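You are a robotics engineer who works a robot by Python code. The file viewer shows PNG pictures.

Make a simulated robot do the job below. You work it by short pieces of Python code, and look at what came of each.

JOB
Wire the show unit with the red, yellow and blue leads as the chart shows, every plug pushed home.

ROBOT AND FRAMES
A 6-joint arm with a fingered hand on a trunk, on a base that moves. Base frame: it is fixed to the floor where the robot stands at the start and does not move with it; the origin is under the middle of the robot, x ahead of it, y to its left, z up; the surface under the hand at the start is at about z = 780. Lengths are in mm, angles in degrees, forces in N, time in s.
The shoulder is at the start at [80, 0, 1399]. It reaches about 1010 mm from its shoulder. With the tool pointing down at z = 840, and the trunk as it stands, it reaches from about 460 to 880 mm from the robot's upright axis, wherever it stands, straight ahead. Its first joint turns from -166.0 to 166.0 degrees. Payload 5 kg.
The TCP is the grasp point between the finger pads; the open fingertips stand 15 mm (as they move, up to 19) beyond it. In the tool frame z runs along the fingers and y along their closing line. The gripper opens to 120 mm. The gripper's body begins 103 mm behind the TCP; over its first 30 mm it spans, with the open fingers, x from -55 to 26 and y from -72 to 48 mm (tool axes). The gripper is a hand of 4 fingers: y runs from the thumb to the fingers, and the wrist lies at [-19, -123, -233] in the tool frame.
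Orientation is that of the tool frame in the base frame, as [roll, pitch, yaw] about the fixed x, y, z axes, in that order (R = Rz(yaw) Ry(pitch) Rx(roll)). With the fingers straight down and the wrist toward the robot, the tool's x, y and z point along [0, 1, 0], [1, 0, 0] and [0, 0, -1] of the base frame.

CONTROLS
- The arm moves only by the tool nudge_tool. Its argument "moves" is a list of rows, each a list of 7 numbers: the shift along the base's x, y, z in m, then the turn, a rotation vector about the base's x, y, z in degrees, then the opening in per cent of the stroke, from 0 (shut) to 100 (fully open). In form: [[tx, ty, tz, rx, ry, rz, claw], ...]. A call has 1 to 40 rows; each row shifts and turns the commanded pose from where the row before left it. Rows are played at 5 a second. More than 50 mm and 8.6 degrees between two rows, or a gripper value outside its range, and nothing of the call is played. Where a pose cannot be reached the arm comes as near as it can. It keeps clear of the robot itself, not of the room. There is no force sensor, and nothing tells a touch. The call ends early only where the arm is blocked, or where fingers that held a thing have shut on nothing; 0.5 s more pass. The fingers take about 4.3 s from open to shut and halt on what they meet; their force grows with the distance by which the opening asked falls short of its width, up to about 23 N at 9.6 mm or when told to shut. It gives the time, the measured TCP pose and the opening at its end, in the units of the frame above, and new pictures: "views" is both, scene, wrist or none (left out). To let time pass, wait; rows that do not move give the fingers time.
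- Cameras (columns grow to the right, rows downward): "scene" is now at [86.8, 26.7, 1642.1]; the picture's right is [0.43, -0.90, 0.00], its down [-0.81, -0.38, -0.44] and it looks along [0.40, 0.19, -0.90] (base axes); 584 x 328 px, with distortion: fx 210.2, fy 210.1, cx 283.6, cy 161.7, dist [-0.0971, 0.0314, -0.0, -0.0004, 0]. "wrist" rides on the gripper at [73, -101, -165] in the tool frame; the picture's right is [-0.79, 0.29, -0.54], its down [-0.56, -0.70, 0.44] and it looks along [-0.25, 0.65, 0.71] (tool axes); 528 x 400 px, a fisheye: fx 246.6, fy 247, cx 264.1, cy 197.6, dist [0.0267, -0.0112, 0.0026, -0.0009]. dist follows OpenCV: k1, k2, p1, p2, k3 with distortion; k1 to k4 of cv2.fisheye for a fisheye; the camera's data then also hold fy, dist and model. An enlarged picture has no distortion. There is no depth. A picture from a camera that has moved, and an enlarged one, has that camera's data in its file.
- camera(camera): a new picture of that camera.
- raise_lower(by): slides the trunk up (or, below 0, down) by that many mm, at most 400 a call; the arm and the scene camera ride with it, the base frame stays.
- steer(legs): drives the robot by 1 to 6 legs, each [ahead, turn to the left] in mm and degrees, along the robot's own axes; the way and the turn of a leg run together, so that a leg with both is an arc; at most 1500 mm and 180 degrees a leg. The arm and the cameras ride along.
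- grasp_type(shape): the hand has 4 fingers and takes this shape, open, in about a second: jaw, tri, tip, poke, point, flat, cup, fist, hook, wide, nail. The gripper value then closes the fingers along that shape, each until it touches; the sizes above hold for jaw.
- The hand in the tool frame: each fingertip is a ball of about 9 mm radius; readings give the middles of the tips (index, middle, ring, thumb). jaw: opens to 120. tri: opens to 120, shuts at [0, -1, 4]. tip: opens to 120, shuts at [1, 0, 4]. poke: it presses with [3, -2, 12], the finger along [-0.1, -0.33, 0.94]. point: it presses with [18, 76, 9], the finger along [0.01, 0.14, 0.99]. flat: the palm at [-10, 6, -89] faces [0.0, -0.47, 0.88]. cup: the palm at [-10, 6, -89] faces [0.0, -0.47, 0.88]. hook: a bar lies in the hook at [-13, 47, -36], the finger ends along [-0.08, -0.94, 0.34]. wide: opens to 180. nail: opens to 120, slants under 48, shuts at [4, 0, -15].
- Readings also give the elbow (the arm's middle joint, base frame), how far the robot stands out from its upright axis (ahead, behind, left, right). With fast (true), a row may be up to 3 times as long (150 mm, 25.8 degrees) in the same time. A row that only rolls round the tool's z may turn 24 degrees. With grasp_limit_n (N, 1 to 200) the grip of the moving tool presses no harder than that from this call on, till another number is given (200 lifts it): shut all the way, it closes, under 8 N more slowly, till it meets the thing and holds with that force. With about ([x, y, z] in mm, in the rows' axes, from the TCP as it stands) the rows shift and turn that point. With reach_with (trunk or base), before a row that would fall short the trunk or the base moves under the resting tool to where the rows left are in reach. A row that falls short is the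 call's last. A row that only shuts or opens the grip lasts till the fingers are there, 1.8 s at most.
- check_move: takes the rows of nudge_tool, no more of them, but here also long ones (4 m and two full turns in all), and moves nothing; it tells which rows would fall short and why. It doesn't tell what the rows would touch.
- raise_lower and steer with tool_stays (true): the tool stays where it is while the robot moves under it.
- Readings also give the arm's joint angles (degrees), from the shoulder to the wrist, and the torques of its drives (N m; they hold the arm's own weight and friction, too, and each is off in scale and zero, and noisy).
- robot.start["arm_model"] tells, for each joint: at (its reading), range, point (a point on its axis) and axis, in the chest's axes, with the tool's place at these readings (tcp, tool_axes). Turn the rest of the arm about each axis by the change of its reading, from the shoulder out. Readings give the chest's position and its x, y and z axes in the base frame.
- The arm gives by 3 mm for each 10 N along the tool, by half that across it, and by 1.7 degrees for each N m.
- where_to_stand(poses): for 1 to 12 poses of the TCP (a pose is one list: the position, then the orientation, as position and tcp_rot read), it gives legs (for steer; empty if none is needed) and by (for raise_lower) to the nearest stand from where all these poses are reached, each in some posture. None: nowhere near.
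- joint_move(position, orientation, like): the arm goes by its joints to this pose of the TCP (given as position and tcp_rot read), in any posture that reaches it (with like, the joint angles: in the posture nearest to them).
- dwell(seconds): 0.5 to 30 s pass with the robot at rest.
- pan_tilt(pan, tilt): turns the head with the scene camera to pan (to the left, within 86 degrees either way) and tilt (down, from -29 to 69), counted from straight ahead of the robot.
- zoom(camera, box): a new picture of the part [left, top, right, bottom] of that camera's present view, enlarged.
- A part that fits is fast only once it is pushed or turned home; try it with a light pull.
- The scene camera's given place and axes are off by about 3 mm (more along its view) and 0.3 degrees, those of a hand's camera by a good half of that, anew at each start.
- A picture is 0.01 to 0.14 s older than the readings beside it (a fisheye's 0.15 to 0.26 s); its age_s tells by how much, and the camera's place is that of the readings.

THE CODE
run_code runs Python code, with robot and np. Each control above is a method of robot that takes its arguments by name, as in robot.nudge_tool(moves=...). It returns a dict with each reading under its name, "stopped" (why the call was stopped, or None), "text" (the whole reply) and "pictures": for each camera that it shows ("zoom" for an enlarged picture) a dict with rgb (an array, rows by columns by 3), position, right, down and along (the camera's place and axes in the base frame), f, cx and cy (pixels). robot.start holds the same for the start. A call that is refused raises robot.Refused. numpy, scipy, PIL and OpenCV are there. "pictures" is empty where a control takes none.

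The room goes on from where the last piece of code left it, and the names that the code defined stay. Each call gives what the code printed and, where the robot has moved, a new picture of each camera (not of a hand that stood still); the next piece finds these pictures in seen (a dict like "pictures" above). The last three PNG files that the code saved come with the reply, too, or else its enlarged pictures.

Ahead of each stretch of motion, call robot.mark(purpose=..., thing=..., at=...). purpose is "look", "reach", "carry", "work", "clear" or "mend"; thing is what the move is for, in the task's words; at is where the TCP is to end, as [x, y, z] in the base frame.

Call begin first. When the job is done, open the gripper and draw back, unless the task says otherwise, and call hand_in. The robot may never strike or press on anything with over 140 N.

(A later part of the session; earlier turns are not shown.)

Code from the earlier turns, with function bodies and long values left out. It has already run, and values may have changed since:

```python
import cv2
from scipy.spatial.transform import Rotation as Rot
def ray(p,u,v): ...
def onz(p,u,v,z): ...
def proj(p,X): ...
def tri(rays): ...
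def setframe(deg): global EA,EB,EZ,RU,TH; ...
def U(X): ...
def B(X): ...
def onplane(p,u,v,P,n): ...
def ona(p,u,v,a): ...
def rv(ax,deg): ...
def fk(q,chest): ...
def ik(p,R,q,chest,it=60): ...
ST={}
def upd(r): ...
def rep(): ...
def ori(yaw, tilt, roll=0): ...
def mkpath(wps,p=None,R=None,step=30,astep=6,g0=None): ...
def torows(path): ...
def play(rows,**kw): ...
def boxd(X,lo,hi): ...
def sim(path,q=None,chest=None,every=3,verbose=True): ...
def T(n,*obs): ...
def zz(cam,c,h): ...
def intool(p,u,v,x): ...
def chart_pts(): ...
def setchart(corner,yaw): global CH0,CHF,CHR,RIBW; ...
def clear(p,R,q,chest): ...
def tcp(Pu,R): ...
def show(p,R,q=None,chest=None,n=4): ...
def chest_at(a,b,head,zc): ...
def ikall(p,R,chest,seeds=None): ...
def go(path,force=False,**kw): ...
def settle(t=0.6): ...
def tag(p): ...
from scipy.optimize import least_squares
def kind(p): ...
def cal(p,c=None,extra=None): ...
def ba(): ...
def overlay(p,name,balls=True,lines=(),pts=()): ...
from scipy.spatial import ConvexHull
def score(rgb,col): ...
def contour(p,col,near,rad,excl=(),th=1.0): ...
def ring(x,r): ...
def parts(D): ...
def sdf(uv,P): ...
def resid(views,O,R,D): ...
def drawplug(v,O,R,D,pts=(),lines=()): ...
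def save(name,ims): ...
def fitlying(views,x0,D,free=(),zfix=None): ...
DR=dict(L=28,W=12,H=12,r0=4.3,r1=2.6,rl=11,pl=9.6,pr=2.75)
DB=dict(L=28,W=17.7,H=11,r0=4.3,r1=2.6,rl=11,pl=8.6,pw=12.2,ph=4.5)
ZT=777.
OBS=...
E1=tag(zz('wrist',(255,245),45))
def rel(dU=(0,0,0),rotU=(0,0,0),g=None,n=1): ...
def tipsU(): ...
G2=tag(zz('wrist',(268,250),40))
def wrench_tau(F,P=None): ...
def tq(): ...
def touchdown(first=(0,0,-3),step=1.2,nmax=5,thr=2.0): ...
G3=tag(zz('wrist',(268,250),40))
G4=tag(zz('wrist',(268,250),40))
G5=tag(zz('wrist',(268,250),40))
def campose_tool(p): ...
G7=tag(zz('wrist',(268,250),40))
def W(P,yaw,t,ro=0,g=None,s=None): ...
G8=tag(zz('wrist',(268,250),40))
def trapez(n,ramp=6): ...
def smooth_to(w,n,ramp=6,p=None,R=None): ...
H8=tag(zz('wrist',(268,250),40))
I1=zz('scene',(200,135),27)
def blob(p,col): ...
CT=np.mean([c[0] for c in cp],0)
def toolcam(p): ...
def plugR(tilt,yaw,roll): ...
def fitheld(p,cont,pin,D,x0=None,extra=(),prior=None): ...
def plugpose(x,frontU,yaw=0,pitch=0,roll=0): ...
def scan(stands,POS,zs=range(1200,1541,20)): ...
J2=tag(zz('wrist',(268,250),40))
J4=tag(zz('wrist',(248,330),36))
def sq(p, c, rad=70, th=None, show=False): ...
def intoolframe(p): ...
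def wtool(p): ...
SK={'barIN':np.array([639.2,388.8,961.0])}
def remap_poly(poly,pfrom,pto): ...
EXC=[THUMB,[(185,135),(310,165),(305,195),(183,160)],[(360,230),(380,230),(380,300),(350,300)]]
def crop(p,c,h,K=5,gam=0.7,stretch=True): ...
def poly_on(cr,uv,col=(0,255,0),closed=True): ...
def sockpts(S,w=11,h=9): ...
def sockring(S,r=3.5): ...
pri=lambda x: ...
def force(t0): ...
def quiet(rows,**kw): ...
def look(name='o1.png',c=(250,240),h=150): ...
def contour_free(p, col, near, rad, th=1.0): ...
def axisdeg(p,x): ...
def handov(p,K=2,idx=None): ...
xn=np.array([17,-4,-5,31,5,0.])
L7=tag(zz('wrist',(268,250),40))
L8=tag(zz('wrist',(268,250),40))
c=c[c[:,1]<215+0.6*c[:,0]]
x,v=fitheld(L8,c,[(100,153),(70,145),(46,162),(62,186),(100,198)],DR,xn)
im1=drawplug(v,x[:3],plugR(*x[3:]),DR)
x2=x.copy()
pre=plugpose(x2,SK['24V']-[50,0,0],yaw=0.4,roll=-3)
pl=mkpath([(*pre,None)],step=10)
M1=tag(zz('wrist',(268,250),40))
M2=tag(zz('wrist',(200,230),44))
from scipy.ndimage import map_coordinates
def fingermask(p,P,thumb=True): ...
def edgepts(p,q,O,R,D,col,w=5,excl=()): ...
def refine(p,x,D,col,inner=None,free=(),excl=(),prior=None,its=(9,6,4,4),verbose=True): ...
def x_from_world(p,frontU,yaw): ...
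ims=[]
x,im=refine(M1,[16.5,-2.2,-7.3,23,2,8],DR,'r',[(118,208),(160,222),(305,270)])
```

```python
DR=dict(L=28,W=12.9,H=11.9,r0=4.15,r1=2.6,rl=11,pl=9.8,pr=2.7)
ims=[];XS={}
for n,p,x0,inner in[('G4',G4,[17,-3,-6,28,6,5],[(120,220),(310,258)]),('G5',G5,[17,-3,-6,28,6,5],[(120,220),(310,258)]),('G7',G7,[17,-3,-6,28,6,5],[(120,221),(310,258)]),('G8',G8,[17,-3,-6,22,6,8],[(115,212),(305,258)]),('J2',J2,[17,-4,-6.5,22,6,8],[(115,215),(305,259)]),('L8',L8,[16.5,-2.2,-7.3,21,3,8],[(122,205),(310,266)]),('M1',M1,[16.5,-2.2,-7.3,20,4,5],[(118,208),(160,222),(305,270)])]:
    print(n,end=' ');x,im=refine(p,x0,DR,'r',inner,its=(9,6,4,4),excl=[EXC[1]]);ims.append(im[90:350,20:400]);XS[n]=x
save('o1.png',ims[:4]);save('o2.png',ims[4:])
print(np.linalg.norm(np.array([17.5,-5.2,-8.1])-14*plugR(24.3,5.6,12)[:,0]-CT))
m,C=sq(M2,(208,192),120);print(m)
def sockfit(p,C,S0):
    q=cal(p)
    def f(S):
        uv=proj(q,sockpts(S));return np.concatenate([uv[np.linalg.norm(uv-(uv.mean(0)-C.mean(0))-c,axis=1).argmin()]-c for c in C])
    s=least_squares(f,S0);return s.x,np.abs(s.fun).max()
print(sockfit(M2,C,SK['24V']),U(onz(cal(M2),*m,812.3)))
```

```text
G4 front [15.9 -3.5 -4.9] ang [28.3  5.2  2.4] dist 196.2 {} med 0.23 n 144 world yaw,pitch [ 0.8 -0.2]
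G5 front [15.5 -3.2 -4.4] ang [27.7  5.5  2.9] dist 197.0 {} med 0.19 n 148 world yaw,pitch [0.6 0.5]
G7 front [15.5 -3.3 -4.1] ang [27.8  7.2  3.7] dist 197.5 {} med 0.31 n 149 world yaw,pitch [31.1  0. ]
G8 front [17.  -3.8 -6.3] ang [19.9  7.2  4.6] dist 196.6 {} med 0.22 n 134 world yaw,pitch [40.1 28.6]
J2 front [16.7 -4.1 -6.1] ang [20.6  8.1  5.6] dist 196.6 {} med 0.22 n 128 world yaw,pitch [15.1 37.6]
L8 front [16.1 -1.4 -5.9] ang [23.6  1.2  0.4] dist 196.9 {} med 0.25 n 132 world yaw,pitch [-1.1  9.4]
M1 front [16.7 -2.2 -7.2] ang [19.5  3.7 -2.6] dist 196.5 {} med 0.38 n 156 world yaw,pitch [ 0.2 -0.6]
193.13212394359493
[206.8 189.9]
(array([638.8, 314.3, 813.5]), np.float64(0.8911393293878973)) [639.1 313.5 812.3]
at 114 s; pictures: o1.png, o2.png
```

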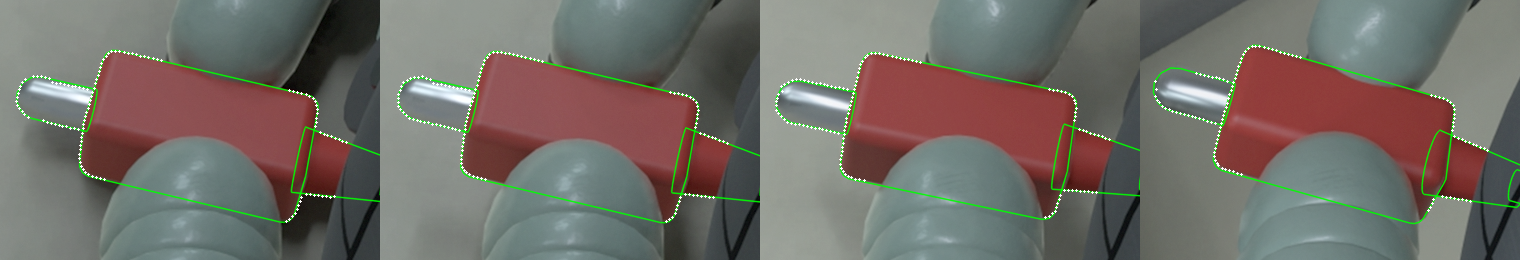

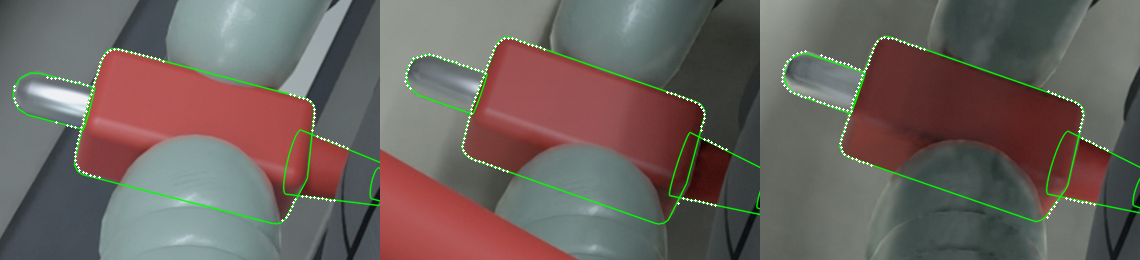

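```python
def setdist(x,d):
    x=np.array(x,float);ax=plugR(*x[3:])[:,0];c=x[:3]-14*ax-CT;x[:3]=CT+c*d/np.linalg.norm(c)+14*ax;return x
x2=setdist(XS['M1'],195.5);print(x2)
print('bar left end',ona(cal(I1),190,78,639.6),ona(cal(J4),22,307,639.6))
OBS['bar']=((640,-166,930),(850,434,990));OBS['hdr']=((640,-166,1076),(850,434,1150));OBS['low']=((640,-166,ZT),(850,434,848));OBS['plugIN']=((598,381,953),(640,396,968))
for ro in (-15,-18):
  for zc in (1290,1310,1330,1350):
    for d in (45,-6):
        print(ro,zc,d,end=' ');pp=plugpose(x2,SK['24V']-[d,0,0],yaw=0.4,roll=ro);show(*pp,chest=(np.r_[ST['chest'][0][:2],zc],ST['chest'][1]),n=3)
  print('camera',U(pp[0]+pp[1]@CT))
```

```text
[17.1 -2.7 -7.9 19.5  3.7 -2.6]
bar left end [639.6 431.5 992. ] [639.6 432.1 992.6]
-15 1290 45 [ -12.7   36.8   57.3  -53.1 -115.   128.7] err 9.8 [('table', (21, 'h15')), ('bar', (31, 'h0')), ('low', (47, 'h15'))]
-15 1290 -6 [  -9.5   45.    41.8  -51.4 -109.7  132.7] err 0.0 [('low', (-4, 'h15')), ('bar', (10, 'h0')), ('plugIN', (15, 'h5'))]
-15 1310 45 [ -12.7   37.1   53.4  -51.7 -114.5  131.8] err 0.0 [('table', (21, 'h15')), ('bar', (31, 'h0')), ('low', (47, 'h15'))]
-15 1310 -6 [  -9.5   46.3   35.9  -50.2 -106.8  136.5] err 0.0 [('low', (-4, 'h15')), ('bar', (10, 'h0')), ('plugIN', (15, 'h5'))]
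-15 1330 45 [ -12.7   37.7   48.9  -50.4 -112.   135.1] err 0.0 [('table', (21, 'h15')), ('bar', (31, 'h0')), ('low', (47, 'h15'))]
-15 1330 -6 [  -9.5   48.8   27.4  -49.  -102.9  141.2] err 0.0 [('low', (-4, 'h15')), ('bar', (10, 'h0')), ('plugIN', (15, 'h5'))]
-15 1350 45 [ -12.7   38.7   43.6  -49.2 -109.3  138.6] err 0.0 [('table', (21, 'h15')), ('bar', (31, 'h0')), ('low', (47, 'h15'))]
-15 1350 -6 [ -9.4  51.7  18.2 -48.  -98.5 146.1] err 2.9 [('low', (-4, 'h15')), ('bar', (10, 'h0')), ('plugIN', (15, 'h5'))]
camera [651.4 452.6 948.6]
-18 1290 45 [ -13.2   38.1   53.3  -54.8 -115.   129.4] err 10.1 [('table', (19, 'h15')), ('bar', (35, 'h0')), ('low', (47, 'h15'))]
-18 1290 -6 [ -10.    47.3   35.8  -52.9 -109.2  134.6] err 0.0 [('low', (-4, 'h15')), ('bar', (17, 'h0')), ('table', (19, 'h15'))]
-18 1310 45 [ -13.2   38.6   49.   -53.4 -114.5  132.8] err 0.0 [('table', (19, 'h15')), ('bar', (35, 'h0')), ('low', (47, 'h15'))]
-18 1310 -6 [ -10.    49.7   27.6  -51.5 -105.6  139.5] err 0.0 [('low', (-4, 'h15')), ('bar', (17, 'h0')), ('table', (19, 'h15'))]
-18 1330 45 [ -13.2   39.6   43.8  -51.9 -111.9  136.5] err 0.0 [('table', (19, 'h15')), ('bar', (35, 'h0')), ('low', (47, 'h15'))]
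-18 1330 -6 [ -10.    53.6   15.8  -50.  -100.6  145.7] err 2.6 [('low', (-4, 'h15')), ('bar', (17, 'h0')), ('table', (19, 'h15'))]
-18 1350 45 [ -13.2   41.1   37.4  -50.5 -108.9  140.5] err 0.0 [('table', (19, 'h15')), ('bar', (35, 'h0')), ('low', (47, 'h15'))]
-18 1350 -6 [-10.   58.6   2.  -48.5 -94.8 152.6] err 15.3 [('low', (-4, 'h15')), ('bar', (17, 'h0')), ('table', (19, 'h15'))]
camera [651.4 459.6 941.2]
at 114 s; pictures: none, as the robot has not moved
```

```python
ch=(np.r_[ST['chest'][0][:2],1319],ST['chest'][1])
q=show(ST['p'],ST['R'],chest=ch)
pre=plugpose(x2,SK['24V']-[19,0,0],yaw=0.4,pitch=1.5,roll=-15)
pl=mkpath([(*pre,None)],step=6,astep=3)
q=sim(pl,q=q,chest=ch,every=1)
if all(ik(p,R,q,ch)[1]<0.5 for p,R,g in pl):
    upd(robot.raise_lower(by=-80,tool_stays=True));rep()
    go(mkpath([(*pre,None)],step=6,astep=3));settle()
    M3=tag(zz('wrist',(250,245),44))
```

```text
[ -10.2   31.7   66.6  -43.2 -113.3  130.8] err 0.0 [('plugIN', (16, 'h0')), ('table', (25, 'h16')), ('bar', (26, 'h0')), ('foot', (39, 'h20'))]
0 [582.7 309.7 797.9] [ -10.5   33.    63.5  -44.7 -112.8  131.3] err 0.0 dq 3 [('plugIN', (21, 'h0')), ('bar', (22, 'h0'))]
1 [587.8 309.5 798.2] [ -10.7   34.4   60.2  -46.1 -112.3  132. ] err 0.0 dq 3 [('bar', (18, 'h0')), ('table', (24, 'h16'))]
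2 [592.9 309.3 798.6] [ -10.8   35.8   56.7  -47.5 -111.7  132.7] err 0.0 dq 4 [('bar', (15, 'h0')), ('table', (24, 'h16'))]
3 [597.9 309.1 799. ] [ -11.    37.4   53.   -48.8 -111.   133.7] err 0.0 dq 4 [('bar', (14, 'h0')), ('table', (24, 'h16'))]
4 [603.  308.9 799.3] [ -11.1   39.1   48.8  -50.  -110.3  134.8] err 0.0 dq 4 [('bar', (13, 'h0')), ('table', (22, 'h15'))]
5 [608.1 308.7 799.7] [ -11.3   41.    44.1  -51.1 -109.4  136.3] err 0.0 dq 5 [('bar', (15, 'h0')), ('table', (21, 'h15'))]
t 116.2 stop None | U [577.7 310.  798. ] open 7.3 q [ -10.2   31.3    0.    67.3  -43.3 -113.4  130.5] 
 tips [[5.0, 11.2, -14.0], [-11.2, -3.4, -65.4], [-32.4, -6.4, -75.5], [2.9, -16.0, -16.4]] 
 torq [-0.52, 22.76, 0.03, 8.66, -1.47, -0.17, 0.14] chest [  -0.1    0.3 1319.5] [2.1, -2.3, 58.5]
t 117.8 stop None | U [609.1 307.5 799.5] open 7.3 q [ -11.2   40.4    0.    45.2  -51.3 -109.6  135.9] 
 tips [[5.0, 11.2, -14.0], [-11.2, -3.4, -65.4], [-32.4, -6.4, -75.5], [2.9, -16.0, -16.4]] 
 torq [-0.19, 24.81, 0.13, 8.77, -1.75, -0.61, 0.05] chest [   0.     0.5 1319.6] [2.1, -2.3, 58.5]
t 118.5 stop None | U [609.  307.2 800. ] open 7.3 q [ -11.2   40.3    0.    45.5  -51.3 -109.6  135.9] 
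 tips [[5.0, 11.2, -14.0], [-11.2, -3.4, -65.4], [-32.4, -6.4, -75.5], [2.9, -16.0, -16.4]] 
 torq [-0.22, 24.74, -0.08, 8.87, -1.73, -0.55, 0.11] chest [  -0.3    0.1 1319.6] [2.1, -2.3, 58.5]
at 118 s; pictures: scene, wrist, 208_zoom.png
```

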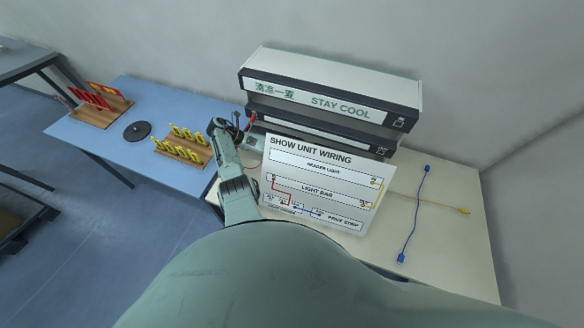

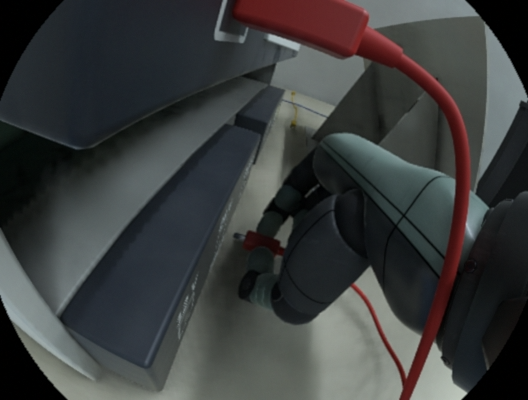

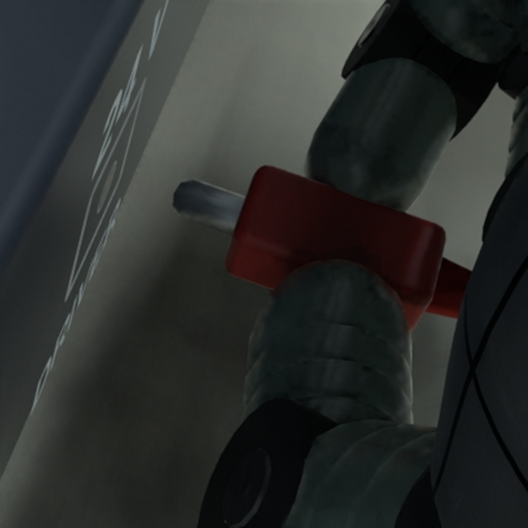

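```python
def offset(p,x,uv,S,pl=9.8):
    # where the socket lies from the pin's tip: across the view from the picture, along the view from the readings
    q=cal(p);P,R=wtool(p);tt=x[:3]+pl*plugR(*x[3:])[:,0]
    tip_c=P+R@tt;tip_t=p['tcp'][0]+p['tcp'][1]@tt;tip=0.25*tip_c+0.75*tip_t
    o,d=ray(q,*uv);s=(tip_c-o)@d+(B(S)-tip)@d
    dv=U(o+s*d-tip_c);print('tip by tcp',U(tip_t),'by cam',U(tip_c),'-> go',dv)
    return dv
x,im=refine(M3,XS['M1'],DR,'r',[(245,243),(290,260)],excl=[remap_poly(EXC[1],H8,M3)])
x2=setdist(x,195.5)
cr=crop(M3,(130,190),115,4)
uv=(106.5,187)
dv=offset(M3,x2,uv,SK['24V'])
S_=U(onz(cal(M3),*uv,812.3));poly_on(cr,proj(cal(M3),sockpts(S_)));poly_on(cr,proj(cal(M3),sockring(S_)))
save('o1.png',[im,cr[0]])
```

```text
front [17.1 -2.6 -7.9] ang [19.6  3.4 -5.5] dist 195.5 {} med 0.37 n 134 world yaw,pitch [0.  1.5]
tip by tcp [632.1 312.3 812.9] by cam [632.1 312.  813.3] -> go [ 8.8  2.1 -1. ]
at 118 s; pictures: o1.png
```

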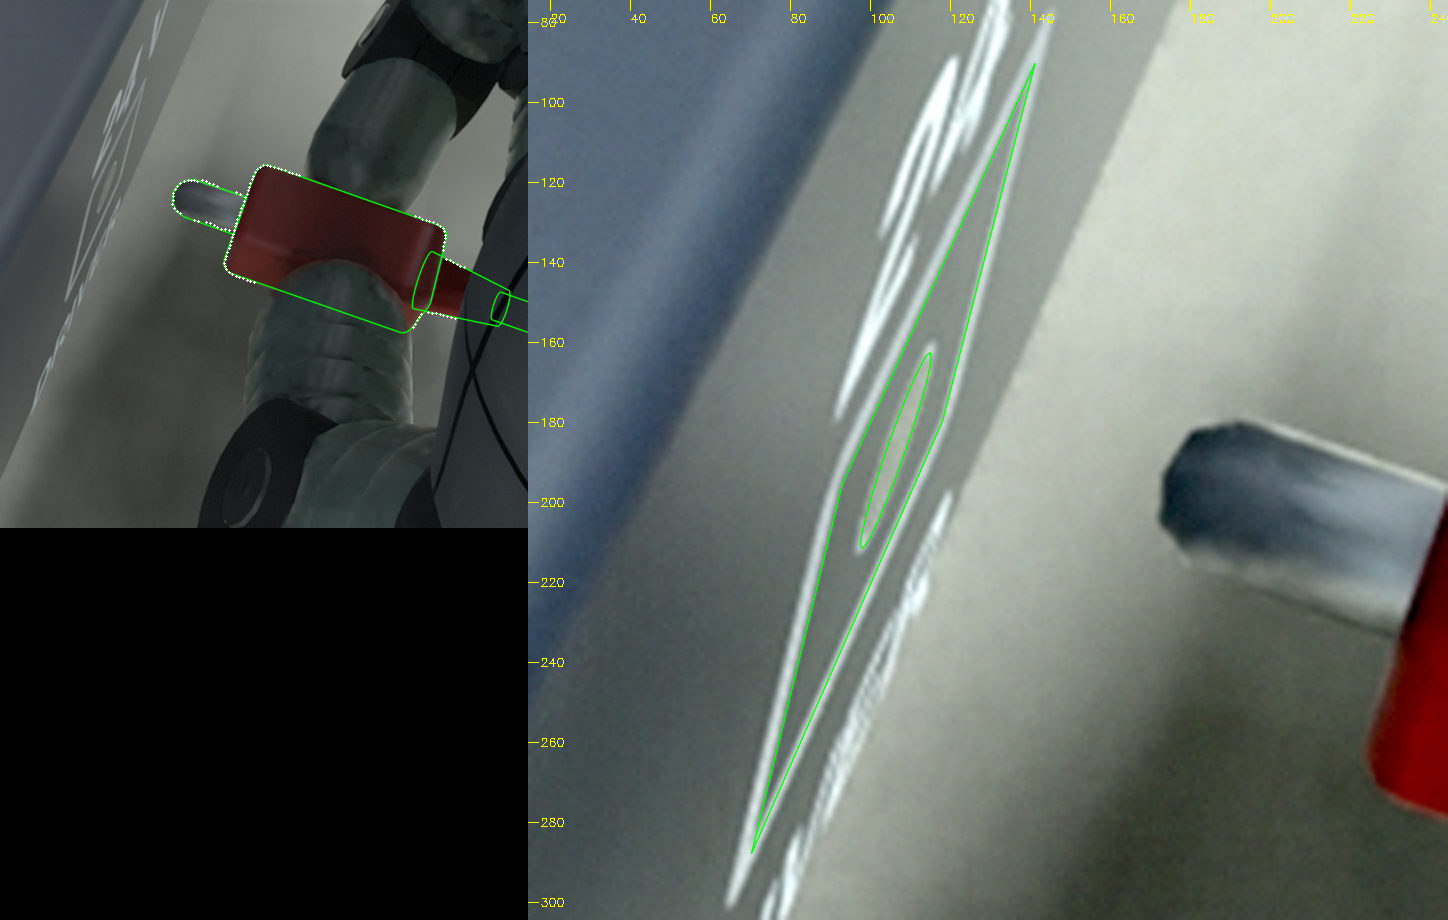

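```python
robot.mark(purpose='work',thing='red lead',at=list(plugpose(x2,SK['24V'],yaw=.4,roll=-15)[0]))
ST['t0']=tq()
quiet(rel((6,2.1,-0.9),n=2)+rel((5.3,0,0),n=3)+rel())
M4=look()
```

```text
t 120.1 U [619.  309.4 798.9] open 7.3 F on hand [-2.2 -0.3 -0.3] tips [[5.0, 11.2, -14.0], [3.3, -16.4, -17.1]]
at 120 s; pictures: scene, wrist, o1.png
```

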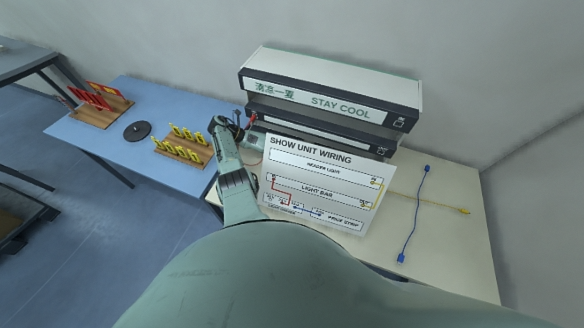

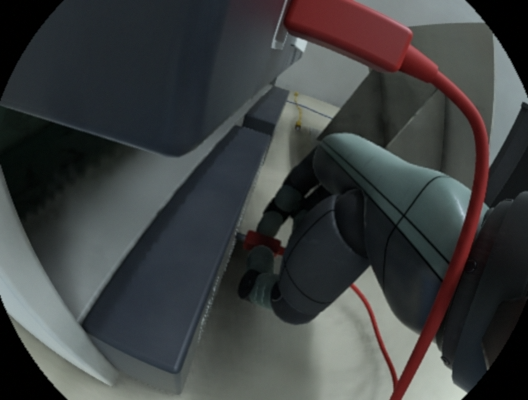

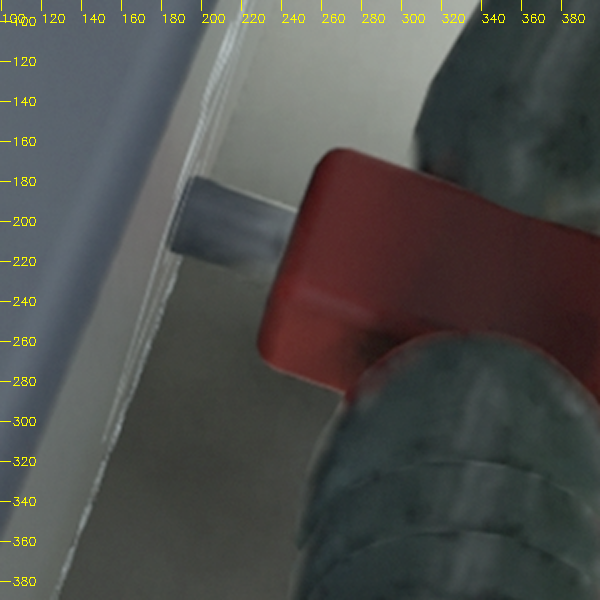

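```python
quiet(rel((8,0,0.8),n=5)+rel(),grasp_limit_n=17)
M5=look()
```

```text
t 121.6 U [624.4 310.3 800.4] open 6.6 F on hand [-10.1  -1.7  -0.6] tips [[5.0, 11.2, -14.0], [2.3, -14.9, -18.1]]
at 122 s; pictures: scene, wrist, o1.png
```

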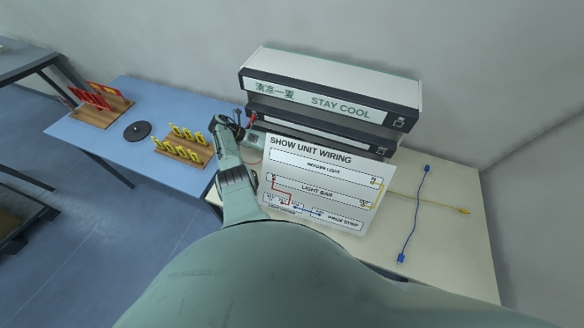

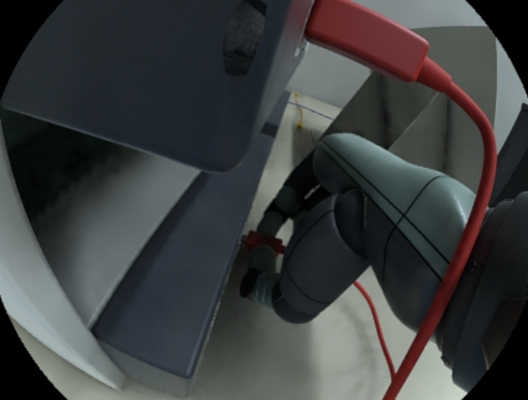

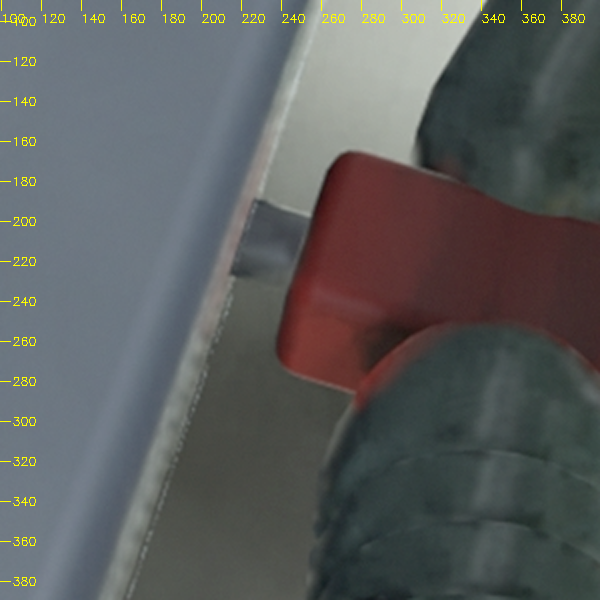

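```python
quiet(rel((7.5,-0.3,0),n=4)+rel())
M6=look()
```

```text
t 122.9 U [629.4 310.  797.9] open 6.7 F on hand [-14.6  -2.3  -1.7] tips [[5.0, 11.2, -14.0], [0.9, -14.8, -18.0]]
at 123 s; pictures: scene, wrist, o1.png
```

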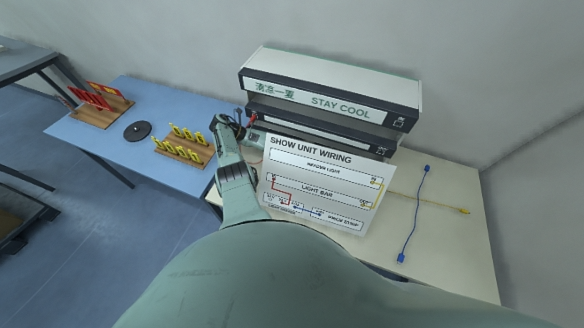

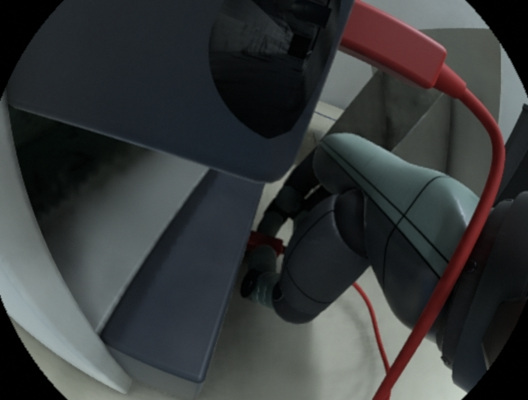

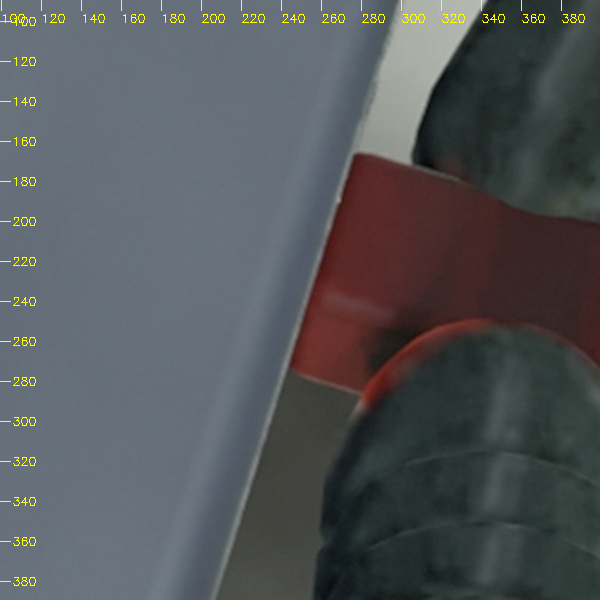

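```python
quiet(rel((1.5,0,0)))
quiet(rel((-9.5,0,0),n=4)+rel())
M7=look()
```

```text
t 123.3 U [629.8 310.  797.8] open 6.7 F on hand [-15.9  -2.   -1.3] tips [[5.0, 11.2, -14.0], [0.9, -14.8, -18.0]]
t 124.7 U [627.4 309.5 798.1] open 6.7 F on hand [-0.   0.3 -1.7] tips [[6.1, 10.5, -13.3], [2.3, -16.4, -17.3]]
at 125 s; pictures: scene, wrist, o1.png
```

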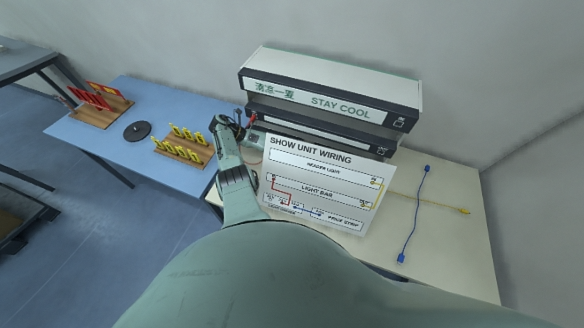

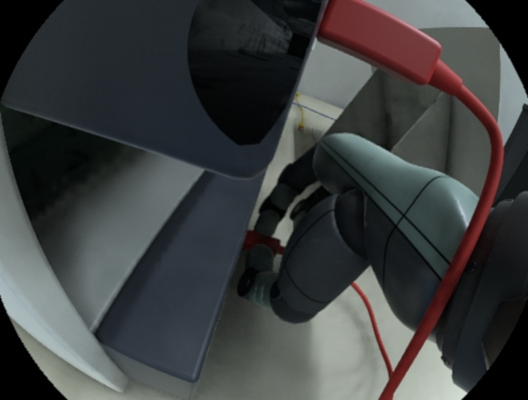

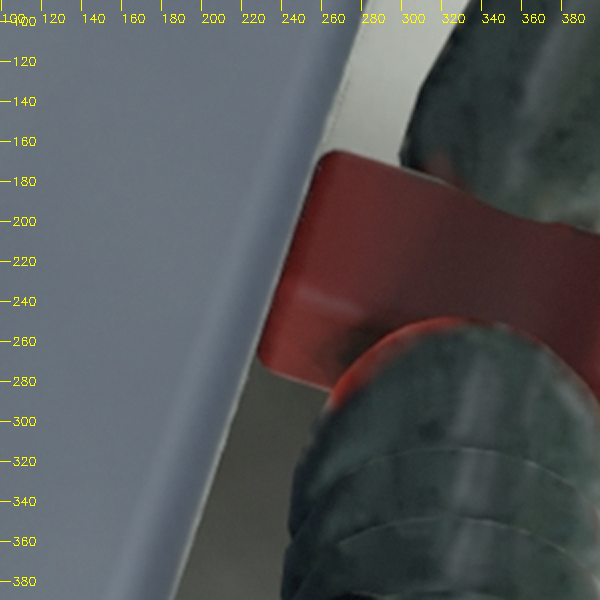

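```python
quiet(rel((-1.8,0,0)))
M8=look()
robot.mark(purpose='clear',thing='red lead',at=list(W([580,316,870],0,30)[0]))
quiet(rel(g=22))
p1=(ST['p']+B([-14,1,9]),None,22);p2=(ST['p']+B([-32,3,28]),None,22)
pl=mkpath([p1,p2,W([578,316,875],0,30)],step=14)
sim(pl,every=1)
go(pl)
N1=tag(zz('wrist',(215,280),44));N2=zz('scene',(255,135),30)
save('o2.png',[N1['rgb'],N2['rgb']])
```

```text
t 125.4 U [626.5 309.5 797.5] open 6.5 F on hand [ 2.4 -0.7 -2.5] tips [[8.2, 9.7, -14.5], [3.8, -16.5, -16.8]]
t 126.9 U [623.6 309.5 798.8] open 26.9 F on hand [ 0.5 -0.1 -0.2] tips [[4.2, 23.5, -13.5], [3.0, -23.8, -16.6]]
0 [616.6 310.  803.3] [ -10.7   42.2   42.3  -51.1 -108.6  136.6] err 0.0 dq 4 [('bar', (12, 'h0')), ('low', (13, 'h15'))]
1 [609.6 310.5 807.8] [ -11.2   40.8   45.7  -51.5 -110.2  135.2] err 0.0 dq 3 [('bar', (15, 'h0')), ('low', (20, 'h15'))]
2 [600.6 311.5 817.3] [ -11.8   39.1   50.4  -52.3 -112.6  133.1] err 0.0 dq 5 [('bar', (21, 'h0')), ('low', (29, 'h15'))]
3 [591.6 312.5 826.8] [ -12.5   37.8   54.6  -53.1 -114.8  131.1] err 0.0 dq 4 [('bar', (29, 'h0')), ('plugIN', (33, 'h6'))]
4 [588.7 313.6 837.8] [ -12.5   33.4   65.9  -52.5 -114.5  128.8] err 0.0 dq 11 [('bar', (38, 'h0')), ('plugIN', (40, 'h13'))]
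5 [585.7 314.8 848.8] [ -12.5   29.7   75.2  -51.3 -113.6  127.7] err 0.0 dq 9 [('plugIN', (48, 'h13')), ('low', (50, 'h16'))]
6 [582.7 316.  859.8] [ -12.3   26.6   83.2  -49.7 -112.3  127.3] err 0.0 dq 8 [('chart', (43, 'h9')), ('plugIN', (48, 'h14'))]
t 128.8 stop None | U [584.1 315.2 861.1] open 26.9 q [ -12.3   26.5    0.    83.5  -49.7 -112.1  127. ] 
 tips [[4.2, 23.5, -13.5], [-11.4, -4.9, -56.0], [-33.4, -9.0, -64.8], [3.9, -22.9, -16.6]] 
 torq [-0.89, 21.55, -0.02, 9.11, -1.65, 0.32, 0.09] chest [   0.5    0.1 1320.7] [2.1, -2.3, 58.5]
at 129 s; pictures: scene, wrist, o1.png, o2.png
```

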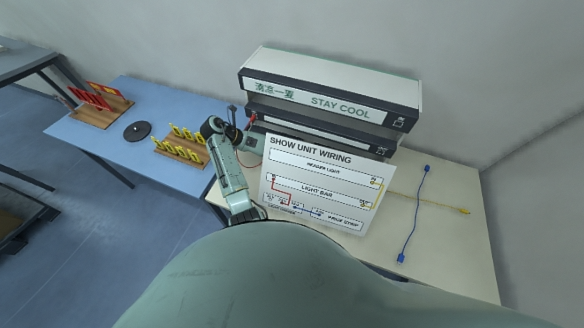

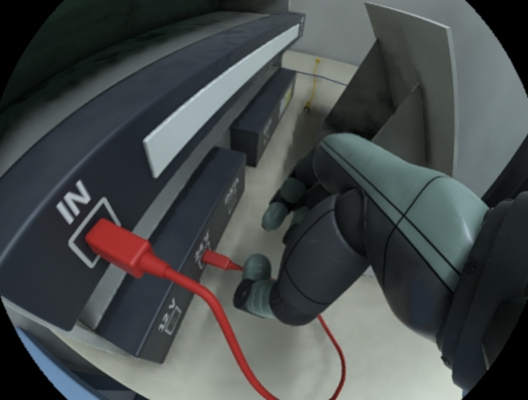

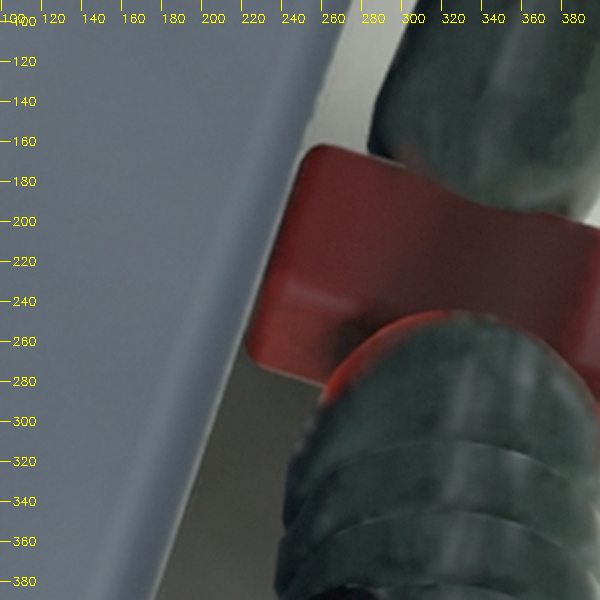

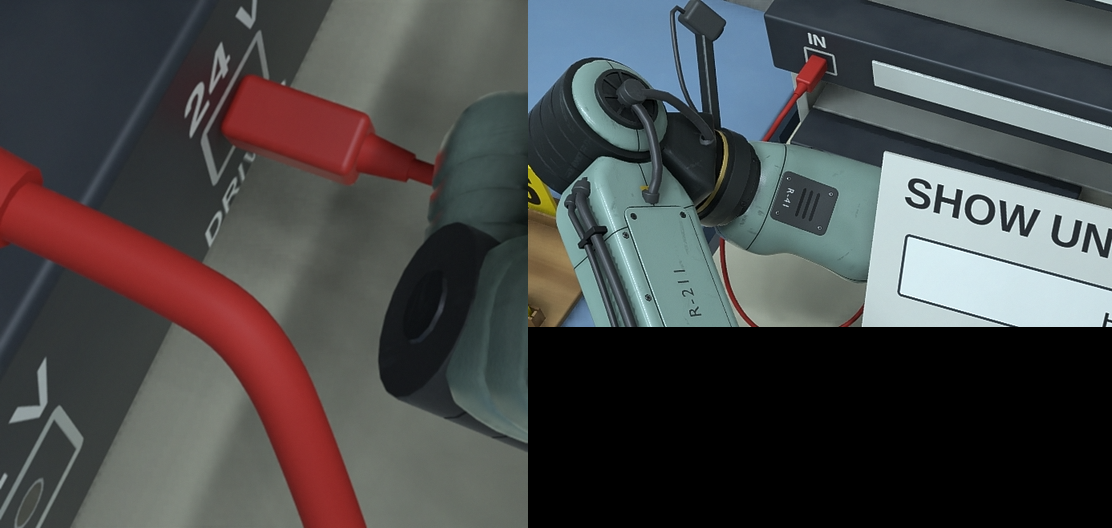

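```python
N3=zz('scene',(445,190),36);N4=zz('wrist',(310,95),44);N5=zz('scene',(400,250),27)
save('o1.png',[N3['rgb'],N4['rgb'],N5['rgb']])
print('blue far',U(onz(cal(N3),*blob(N3,'b'),783)),'yel right',U(onz(cal(N3),*blob(N3,'y'),783)),'yel left',U(onz(cal(N4),*blob(N4,'y'),783)),'blue near',U(onz(cal(N5),*blob(N5,'b'),783)))
```

```text
blue far [ 790.7 -388.1  783. ] yel right [ 627.9 -537.9  783. ] yel left [ 600.4 -131.1  783. ] blue near [ 352.8 -302.7  783. ]
at 129 s; pictures: o1.png
```

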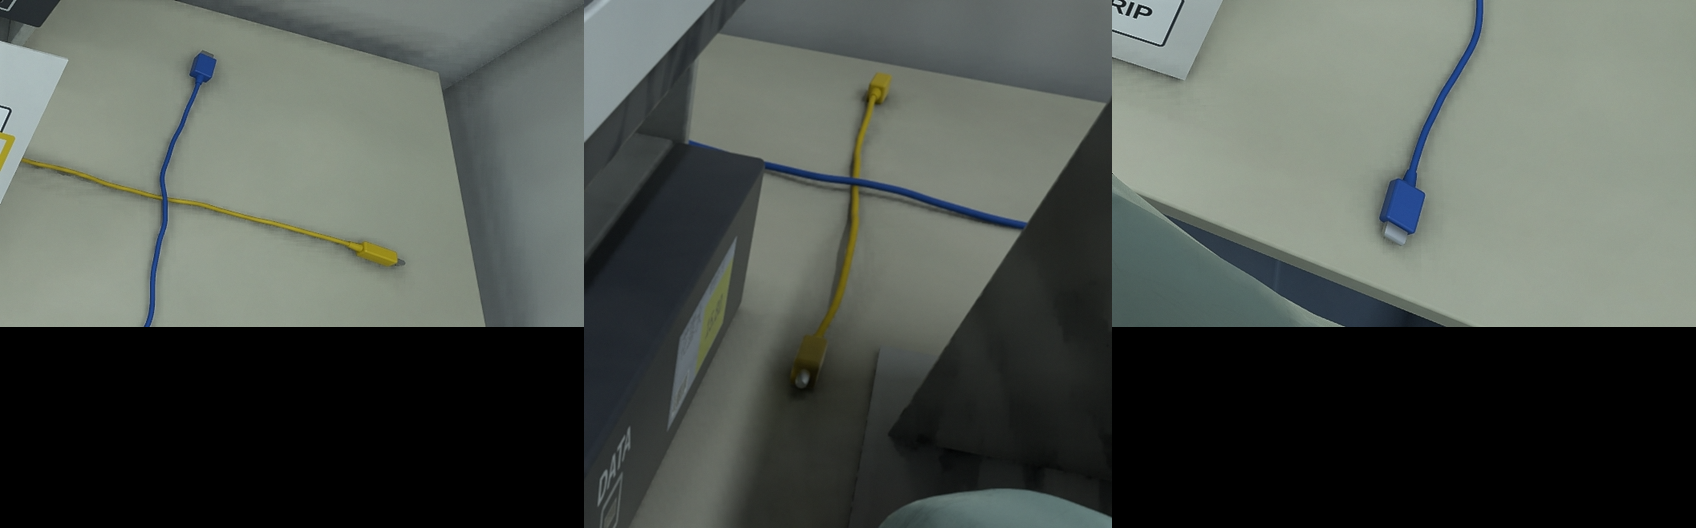

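```python
vn=(N3,contour(N3,'b',(202,72),24),[(206,51.5)])
Ob,Rb,d=fitlying([vn],[807,-391,782.5,-8],DB,zfix=782.5)
yb=np.degrees(np.arctan2(*U(Rb[:,0])[1::-1]));Pb=U(Ob-17.5*Rb[:,0]);Pb[2]=789.3;print(Pb,yb)
pl=mkpath([W([582,322,975],0,36),W([580,335,1060],8,48),W([565,330,1135],12,60)],step=30)
q=sim(pl,every=1)
p,R,_=pl[-1]
for d in range(0,-71,-10):
    Rz=rv([0,0,1],d);c0=ST['chest'][0];ch=(c0,Rz@ST['chest'][1]);pp=c0+Rz@(p-c0);c=clear(pp,Rz@R,q,ch);k=sorted(c,key=lambda a:c[a][0])[:2];print(d,U(pp),[(a,c[a]) for a in k])
print(np.degrees(np.arctan2(*U((Rz@R)[:,2])[1::-1])))
pl2=mkpath([W([660,-400,1000],-15,42),W(Pb+[-8,0,35],yb,28)],p=pp,R=Rz@R,step=30)
q2=sim(pl2,q=q,chest=ch,every=2)
show(*W(Pb,yb,28)[:2],q=q2,chest=ch)
```

```text
front [ 805.4 -391.2  782.5] yaw -12.8 {} med res 0.50
[ 788.3 -387.3  789.3] -12.791560392878003
0 [585.1 316.9 885.9] [ -12.6   27.1   86.2  -51.5 -113.5  125.3] err 0.0 dq 3 [('chart', (34, 'h12')), ('plugIN', (36, 'h14'))]
1 [586.2 318.6 910.8] [ -13.1   27.9   88.5  -53.5 -114.8  123.4] err 0.0 dq 2 [('plugIN', (21, 'h15')), ('chart', (24, 'h12'))]
2 [587.2 320.3 935.6] [ -13.5   28.9   90.6  -55.5 -115.   121.4] err 5.4 dq 2 [('plugIN', (13, 'h15')), ('chart', (16, 'h12'))]
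3 [588.3 322.  960.4] [ -13.9   30.    92.5  -57.6 -115.   119.3] err 11.1 dq 2 [('chart', (11, 'h12')), ('plugIN', (15, 'h15'))]
4 [588.5 326.8 989.3] [ -15.    29.4   96.9  -60.1 -115.   116.7] err 0.0 dq 4 [('chart', (9, 'h12')), ('plugIN', (36, 'h15'))]
5 [ 588.8  331.5 1018.2] [ -16.    29.   101.   -62.3 -112.7  114.3] err 0.0 dq 4 [('chart', (13, 'h12')), ('bar', (60, 'h20'))]
6 [ 589.1  336.3 1047. ] [ -16.9   28.8  104.7  -64.1 -110.2  112.1] err 0.0 dq 4 [('chart', (28, 'h12')), ('hdr', (49, 'h20'))]
7 [ 584.9  335.  1072.8] [ -17.8   28.1  108.5  -66.  -108.3  111. ] err 0.0 dq 4 [('chart', (38, 'h22')), ('hdr', (51, 'h20'))]
8 [ 580.6  333.7 1098.5] [ -18.5   27.7  112.1  -67.7 -106.1  109.9] err 0.0 dq 4 [('chart', (50, 'h22')), ('hdr', (56, 'h20'))]
9 [ 576.4  332.4 1124.2] [ -19.3   27.3  115.4  -69.1 -103.8  109. ] err 0.0 dq 3 [('hdr', (60, 'h20')), ('chart', (67, 'h22'))]
0 [ 576.4  332.4 1124.2] [('hdr', (60, 'h20')), ('chart', (67, 'h22'))]
-10 [ 625.4  227.4 1124.2] [('hdr', (15, 'h20')), ('chart', (77, 'h12'))]
-20 [ 655.3  115.4 1124.2] [('hdr', (-16, 'h16')), ('chart', (83, 'h12'))]
-30 [ 665.4   -0.1 1124.2] [('hdr', (-25, 'h16')), ('chart', (63, 'fore'))]
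-40 [ 655.3 -115.5 1124.2] [('hdr', (-25, 'h16')), ('sideR', (47, 'h20'))]
-50 [ 625.3 -227.5 1124.2] [('hdr', (1, 'h15')), ('sideR', (31, 'h15'))]
-60 [ 576.3 -332.5 1124.2] [('chart', (59, 'fore')), ('rib', (64, 'el'))]
-70 [ 509.7 -427.4 1124.2] [('chart', (79, 'fore')), ('rib', (100, 'el'))]
-57.99999999999999
0 [ 529.5 -424.3 1107. ] [ -19.2   26.3  114.8  -64.7 -101.5  107.4] err 0.0 dq 4 [('chart', (76, 'fore')), ('hdr', (97, 'h2'))]
2 [ 568.9 -417.9 1072.4] [-18.4  24.8 112.8 -55.7 -96.5 103.4] err 0.0 dq 5 [('chart', (68, 'fore')), ('hdr', (88, 'h2'))]
4 [ 608.3 -411.5 1037.9] [-17.   24.4 109.4 -46.4 -91.1  98.3] err 0.0 dq 5 [('chart', (59, 'fore')), ('hdr', (80, 'h2'))]
6 [ 647.8 -405.2 1003.4] [-15.2  25.2 104.4 -37.  -85.6  91.9] err 0.0 dq 5 [('chart', (52, 'fore')), ('hdr', (74, 'h2'))]
8 [ 682.1 -400.3  964. ] [-15.1  27.   96.1 -33.  -81.1  89.7] err 0.0 dq 5 [('chart', (36, 'fore')), ('hdr', (58, 'h2'))]
10 [ 711.3 -396.8  919.7] [-16.4  29.8  85.  -34.3 -77.4  92.8] err 0.0 dq 6 [('chart', (14, 'fore')), ('hdr', (33, 'h2'))]
12 [ 740.6 -393.4  875.4] [-17.7  33.9  71.8 -35.9 -73.1  96.6] err 0.0 dq 7 [('chart', (-1, 'fore')), ('hdr', (21, 'h2'))]
14 [ 769.8 -390.   831.1] [-18.8  40.1  54.5 -38.  -67.3 101.9] err 0.0 dq 9 [('chart', (-10, 'fore')), ('sideR', (12, 'h2'))]
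15 [ 784.4 -388.2  809. ] [-19.3  45.   42.3 -39.9 -63.1 106. ] err 0.0 dq 12 [('chart', (-15, 'fore')), ('sideR', (10, 'h2'))]
[-19.5  51.6  22.9 -45.3 -53.8 116.3] err 0.0 [('chart', (-14, 'el')), ('table', (2, 'h20')), ('bar', (10, 'fore')), ('sideR', (10, 'h2'))]
at 129 s; pictures: none, as the robot has not moved
```

```python
vn=(N5,contour(N5,'b',(291,203),38),[(282,243)])
Ob,Rb,d=fitlying([vn],[334,-298,782.5,168.6],DB,zfix=782.5)
yb=168.6;Pb=np.array([334,-298,789.3])-17.5*np.array([np.cos(np.radians(yb)),np.sin(np.radians(yb)),0]);print(Pb)
c0=ST['chest'][0]
for dz in range(0,161,20):
    c=clear(ST['p']+[0,0,dz],ST['R'],ST['q'],(c0+[0,0,dz],ST['chest'][1]));k=sorted(c,key=lambda a:c[a][0])[:2];print(dz,[(a,c[a]) for a in k])
ch=(c0+[0,0,152],ST['chest'][1])
pl=mkpath([W([570,335,1085],15,36),W([440,340,1105],55,36)],p=ST['p']+[0,0,152],step=30)
q=sim(pl,chest=ch,every=1)
p,R,_=pl[-1]
for d in range(0,-81,-10):
    Rz=rv([0,0,1],d);ch2=(ch[0],Rz@ch[1]);pp=c0+Rz@(p-c0);c=clear(pp,Rz@R,q,ch2);k=sorted(c,key=lambda a:c[a][0])[:2];print(d,U(pp),[(a,c[a]) for a in k])
pl2=mkpath([W([410,-340,920],110,30),W(Pb+[8,-6,30],yb,28)],p=pp,R=Rz@R,step=30,astep=8)
q2=sim(pl2,q=q,chest=ch2,every=2)
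show(*W(Pb,yb,28)[:2],q=q2,chest=ch2)
```

```text
front [ 338.1 -300.   782.5] yaw 169.3 {} med res 0.70
[ 351.2 -301.5  789.3]
0 [('chart', (42, 'h9')), ('plugIN', (47, 'h14'))]
20 [('chart', (35, 'h12')), ('plugIN', (37, 'h14'))]
40 [('chart', (25, 'h12')), ('plugIN', (30, 'h15'))]
60 [('chart', (17, 'h12')), ('plugIN', (19, 'h15'))]
80 [('chart', (9, 'h12')), ('plugIN', (17, 'h15'))]
100 [('chart', (3, 'h12')), ('plugIN', (21, 'h15'))]
120 [('chart', (2, 'h12')), ('plugIN', (34, 'h15'))]
140 [('chart', (8, 'h12')), ('plugIN', (50, 'h15'))]
160 [('chart', (20, 'h22')), ('hdr', (60, 'h15'))]
0 [ 581.4  322.3 1032.2] [ -13.3   24.5   89.1  -51.  -110.3  122.5] err 0.0 dq 6 [('chart', (22, 'h22')), ('hdr', (58, 'h19'))]
1 [ 578.7  329.5 1051.3] [ -14.2   22.9   94.3  -51.9 -108.3  118. ] err 0.0 dq 5 [('chart', (31, 'h22')), ('hdr', (54, 'h20'))]
2 [ 576.1  336.6 1070.4] [ -14.9   21.4   99.2  -52.4 -106.1  113.7] err 0.0 dq 5 [('chart', (44, 'h22')), ('hdr', (54, 'h20'))]
3 [ 557.1  337.8 1073.3] [ -15.9   17.8  105.3  -51.1 -104.5  109. ] err 0.0 dq 6 [('chart', (39, 'h22')), ('hdr', (70, 'h19'))]
4 [ 538.2  339.1 1076.1] [ -16.8   14.3  111.   -49.4 -102.9  104.6] err 0.0 dq 6 [('chart', (40, 'h22')), ('hdr', (85, 'h19'))]
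5 [ 519.3  340.3 1079. ] [ -17.6   11.1  116.2  -47.4 -101.2  100.4] err 0.0 dq 5 [('chart', (44, 'h22')), ('hdr', (100, 'h18'))]
6 [ 500.4  341.5 1081.8] [-18.2   7.9 121.1 -44.9 -99.5  96.4] err 0.0 dq 5 [('chart', (51, 'h22')), ('hdr', (114, 'h18'))]
7 [ 481.4  342.7 1084.7] [-18.7   4.9 125.5 -42.2 -97.8  92.4] err 0.0 dq 4 [('chart', (59, 'h21')), ('hdr', (128, 'h18'))]
8 [ 462.5  343.9 1087.5] [-19.    2.1 129.6 -39.1 -96.   88.5] err 0.0 dq 4 [('chart', (68, 'h21')), ('hdr', (142, 'h18'))]
9 [ 443.6  345.1 1090.4] [-19.1  -0.6 133.3 -35.7 -94.3  84.5] err 0.0 dq 4 [('chart', (78, 'h19')), ('rib', (149, 'h22'))]
0 [ 443.6  345.1 1090.4] [('chart', (78, 'h19')), ('rib', (149, 'h22'))]
-10 [ 496.8  263.  1090.4] [('chart', (47, 'h20')), ('rib', (104, 'h22'))]
-20 [ 534.9  172.8 1090.4] [('chart', (48, 'h16')), ('hdr', (82, 'h18'))]
-30 [ 556.8   77.4 1090.4] [('chart', (48, 'h22')), ('hdr', (68, 'h19'))]
-40 [ 561.7  -20.4 1090.4] [('chart', (49, 'h22')), ('hdr', (68, 'h20'))]
-50 [ 549.6 -117.6 1090.4] [('chart', (50, 'h16')), ('hdr', (84, 'h20'))]
-60 [ 520.9 -211.1 1090.4] [('chart', (54, 'h15')), ('hdr', (113, 'h15'))]
-70 [ 476.3 -298.3 1090.4] [('chart', (115, 'h15')), ('hdr', (170, 'h15'))]
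-80 [ 417.2 -376.4 1090.4] [('chart', (201, 'h15')), ('hdr', (251, 'h0'))]
0 [ 416.7 -374.  1079.5] [-15.3  -3.8 134.4 -28.3 -87.9  77.9] err 0.0 dq 7 [('chart', (199, 'h15')), ('hdr', (257, 'h0'))]
2 [ 415.7 -369.2 1057.7] [ -5.9  -7.8 134.1 -10.8 -77.2  60.1] err 0.0 dq 10 [('chart', (195, 'h15')), ('hdr', (268, 'h15'))]
4 [ 414.6 -364.4 1035.8] [  3.7  -8.4 130.7   8.8 -72.9  37.8] err 0.0 dq 11 [('chart', (194, 'h15')), ('table', (263, 'h16'))]
6 [ 413.6 -359.6 1014. ] [ 11.2  -6.  124.6  25.9 -75.5  16.3] err 0.0 dq 10 [('chart', (196, 'h15')), ('table', (241, 'h16'))]
8 [ 412.5 -354.8  992.2] [ 15.6  -1.5 116.5  37.9 -82.   -1.7] err 0.0 dq 9 [('chart', (198, 'h15')), ('table', (219, 'h16'))]
10 [ 411.5 -350.   970.3] [ 17.1   3.9 106.9  45.  -89.7 -16.9] err 0.0 dq 7 [('table', (198, 'h16')), ('chart', (200, 'h16'))]
12 [ 410.5 -345.2  948.5] [ 16.4   9.7  96.3  48.2 -97.  -30.6] err 0.0 dq 7 [('table', (176, 'h16')), ('chart', (194, 'h20'))]
14 [ 409.4 -340.4  926.7] [  14.3   15.6   85.    48.2 -103.4  -44. ] err 0.0 dq 7 [('table', (155, 'h20')), ('chart', (181, 'h20'))]
16 [ 408.4 -335.6  904.8] [  11.1   21.5   73.    45.2 -108.3  -57.8] err 0.0 dq 7 [('table', (133, 'h20')), ('chart', (167, 'h19'))]
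18 [ 395.1 -328.3  879.6] [   8.7   25.3   63.    40.7 -111.7  -72.2] err 0.0 dq 7 [('table', (107, 'h20')), ('chart', (147, 'h18'))]
20 [ 381.7 -321.1  854.4] [   5.6   28.6   53.3   34.2 -113.4  -86.7] err 0.0 dq 7 [('table', (82, 'h20')), ('chart', (128, 'h18'))]
22 [ 368.4 -313.9  829.2] [   2.1   31.4   44.4   26.6 -113.1 -100.6] err 0.0 dq 7 [('table', (57, 'h20')), ('chart', (111, 'h18'))]
24 [ 355.1 -306.6  804. ] [  -1.8   33.2   36.7   18.6 -111.3 -113.5] err 0.0 dq 6 [('table', (32, 'h20')), ('chart', (98, 'h18'))]
[  -1.7   36.1   25.4   17.7 -103.3 -116.4] err 0.0 [('table', (2, 'h20')), ('chart', (89, 'h18')), ('foot', (92, 'h18')), ('rib', (175, 'h18'))]
at 129 s; pictures: none, as the robot has not moved
```

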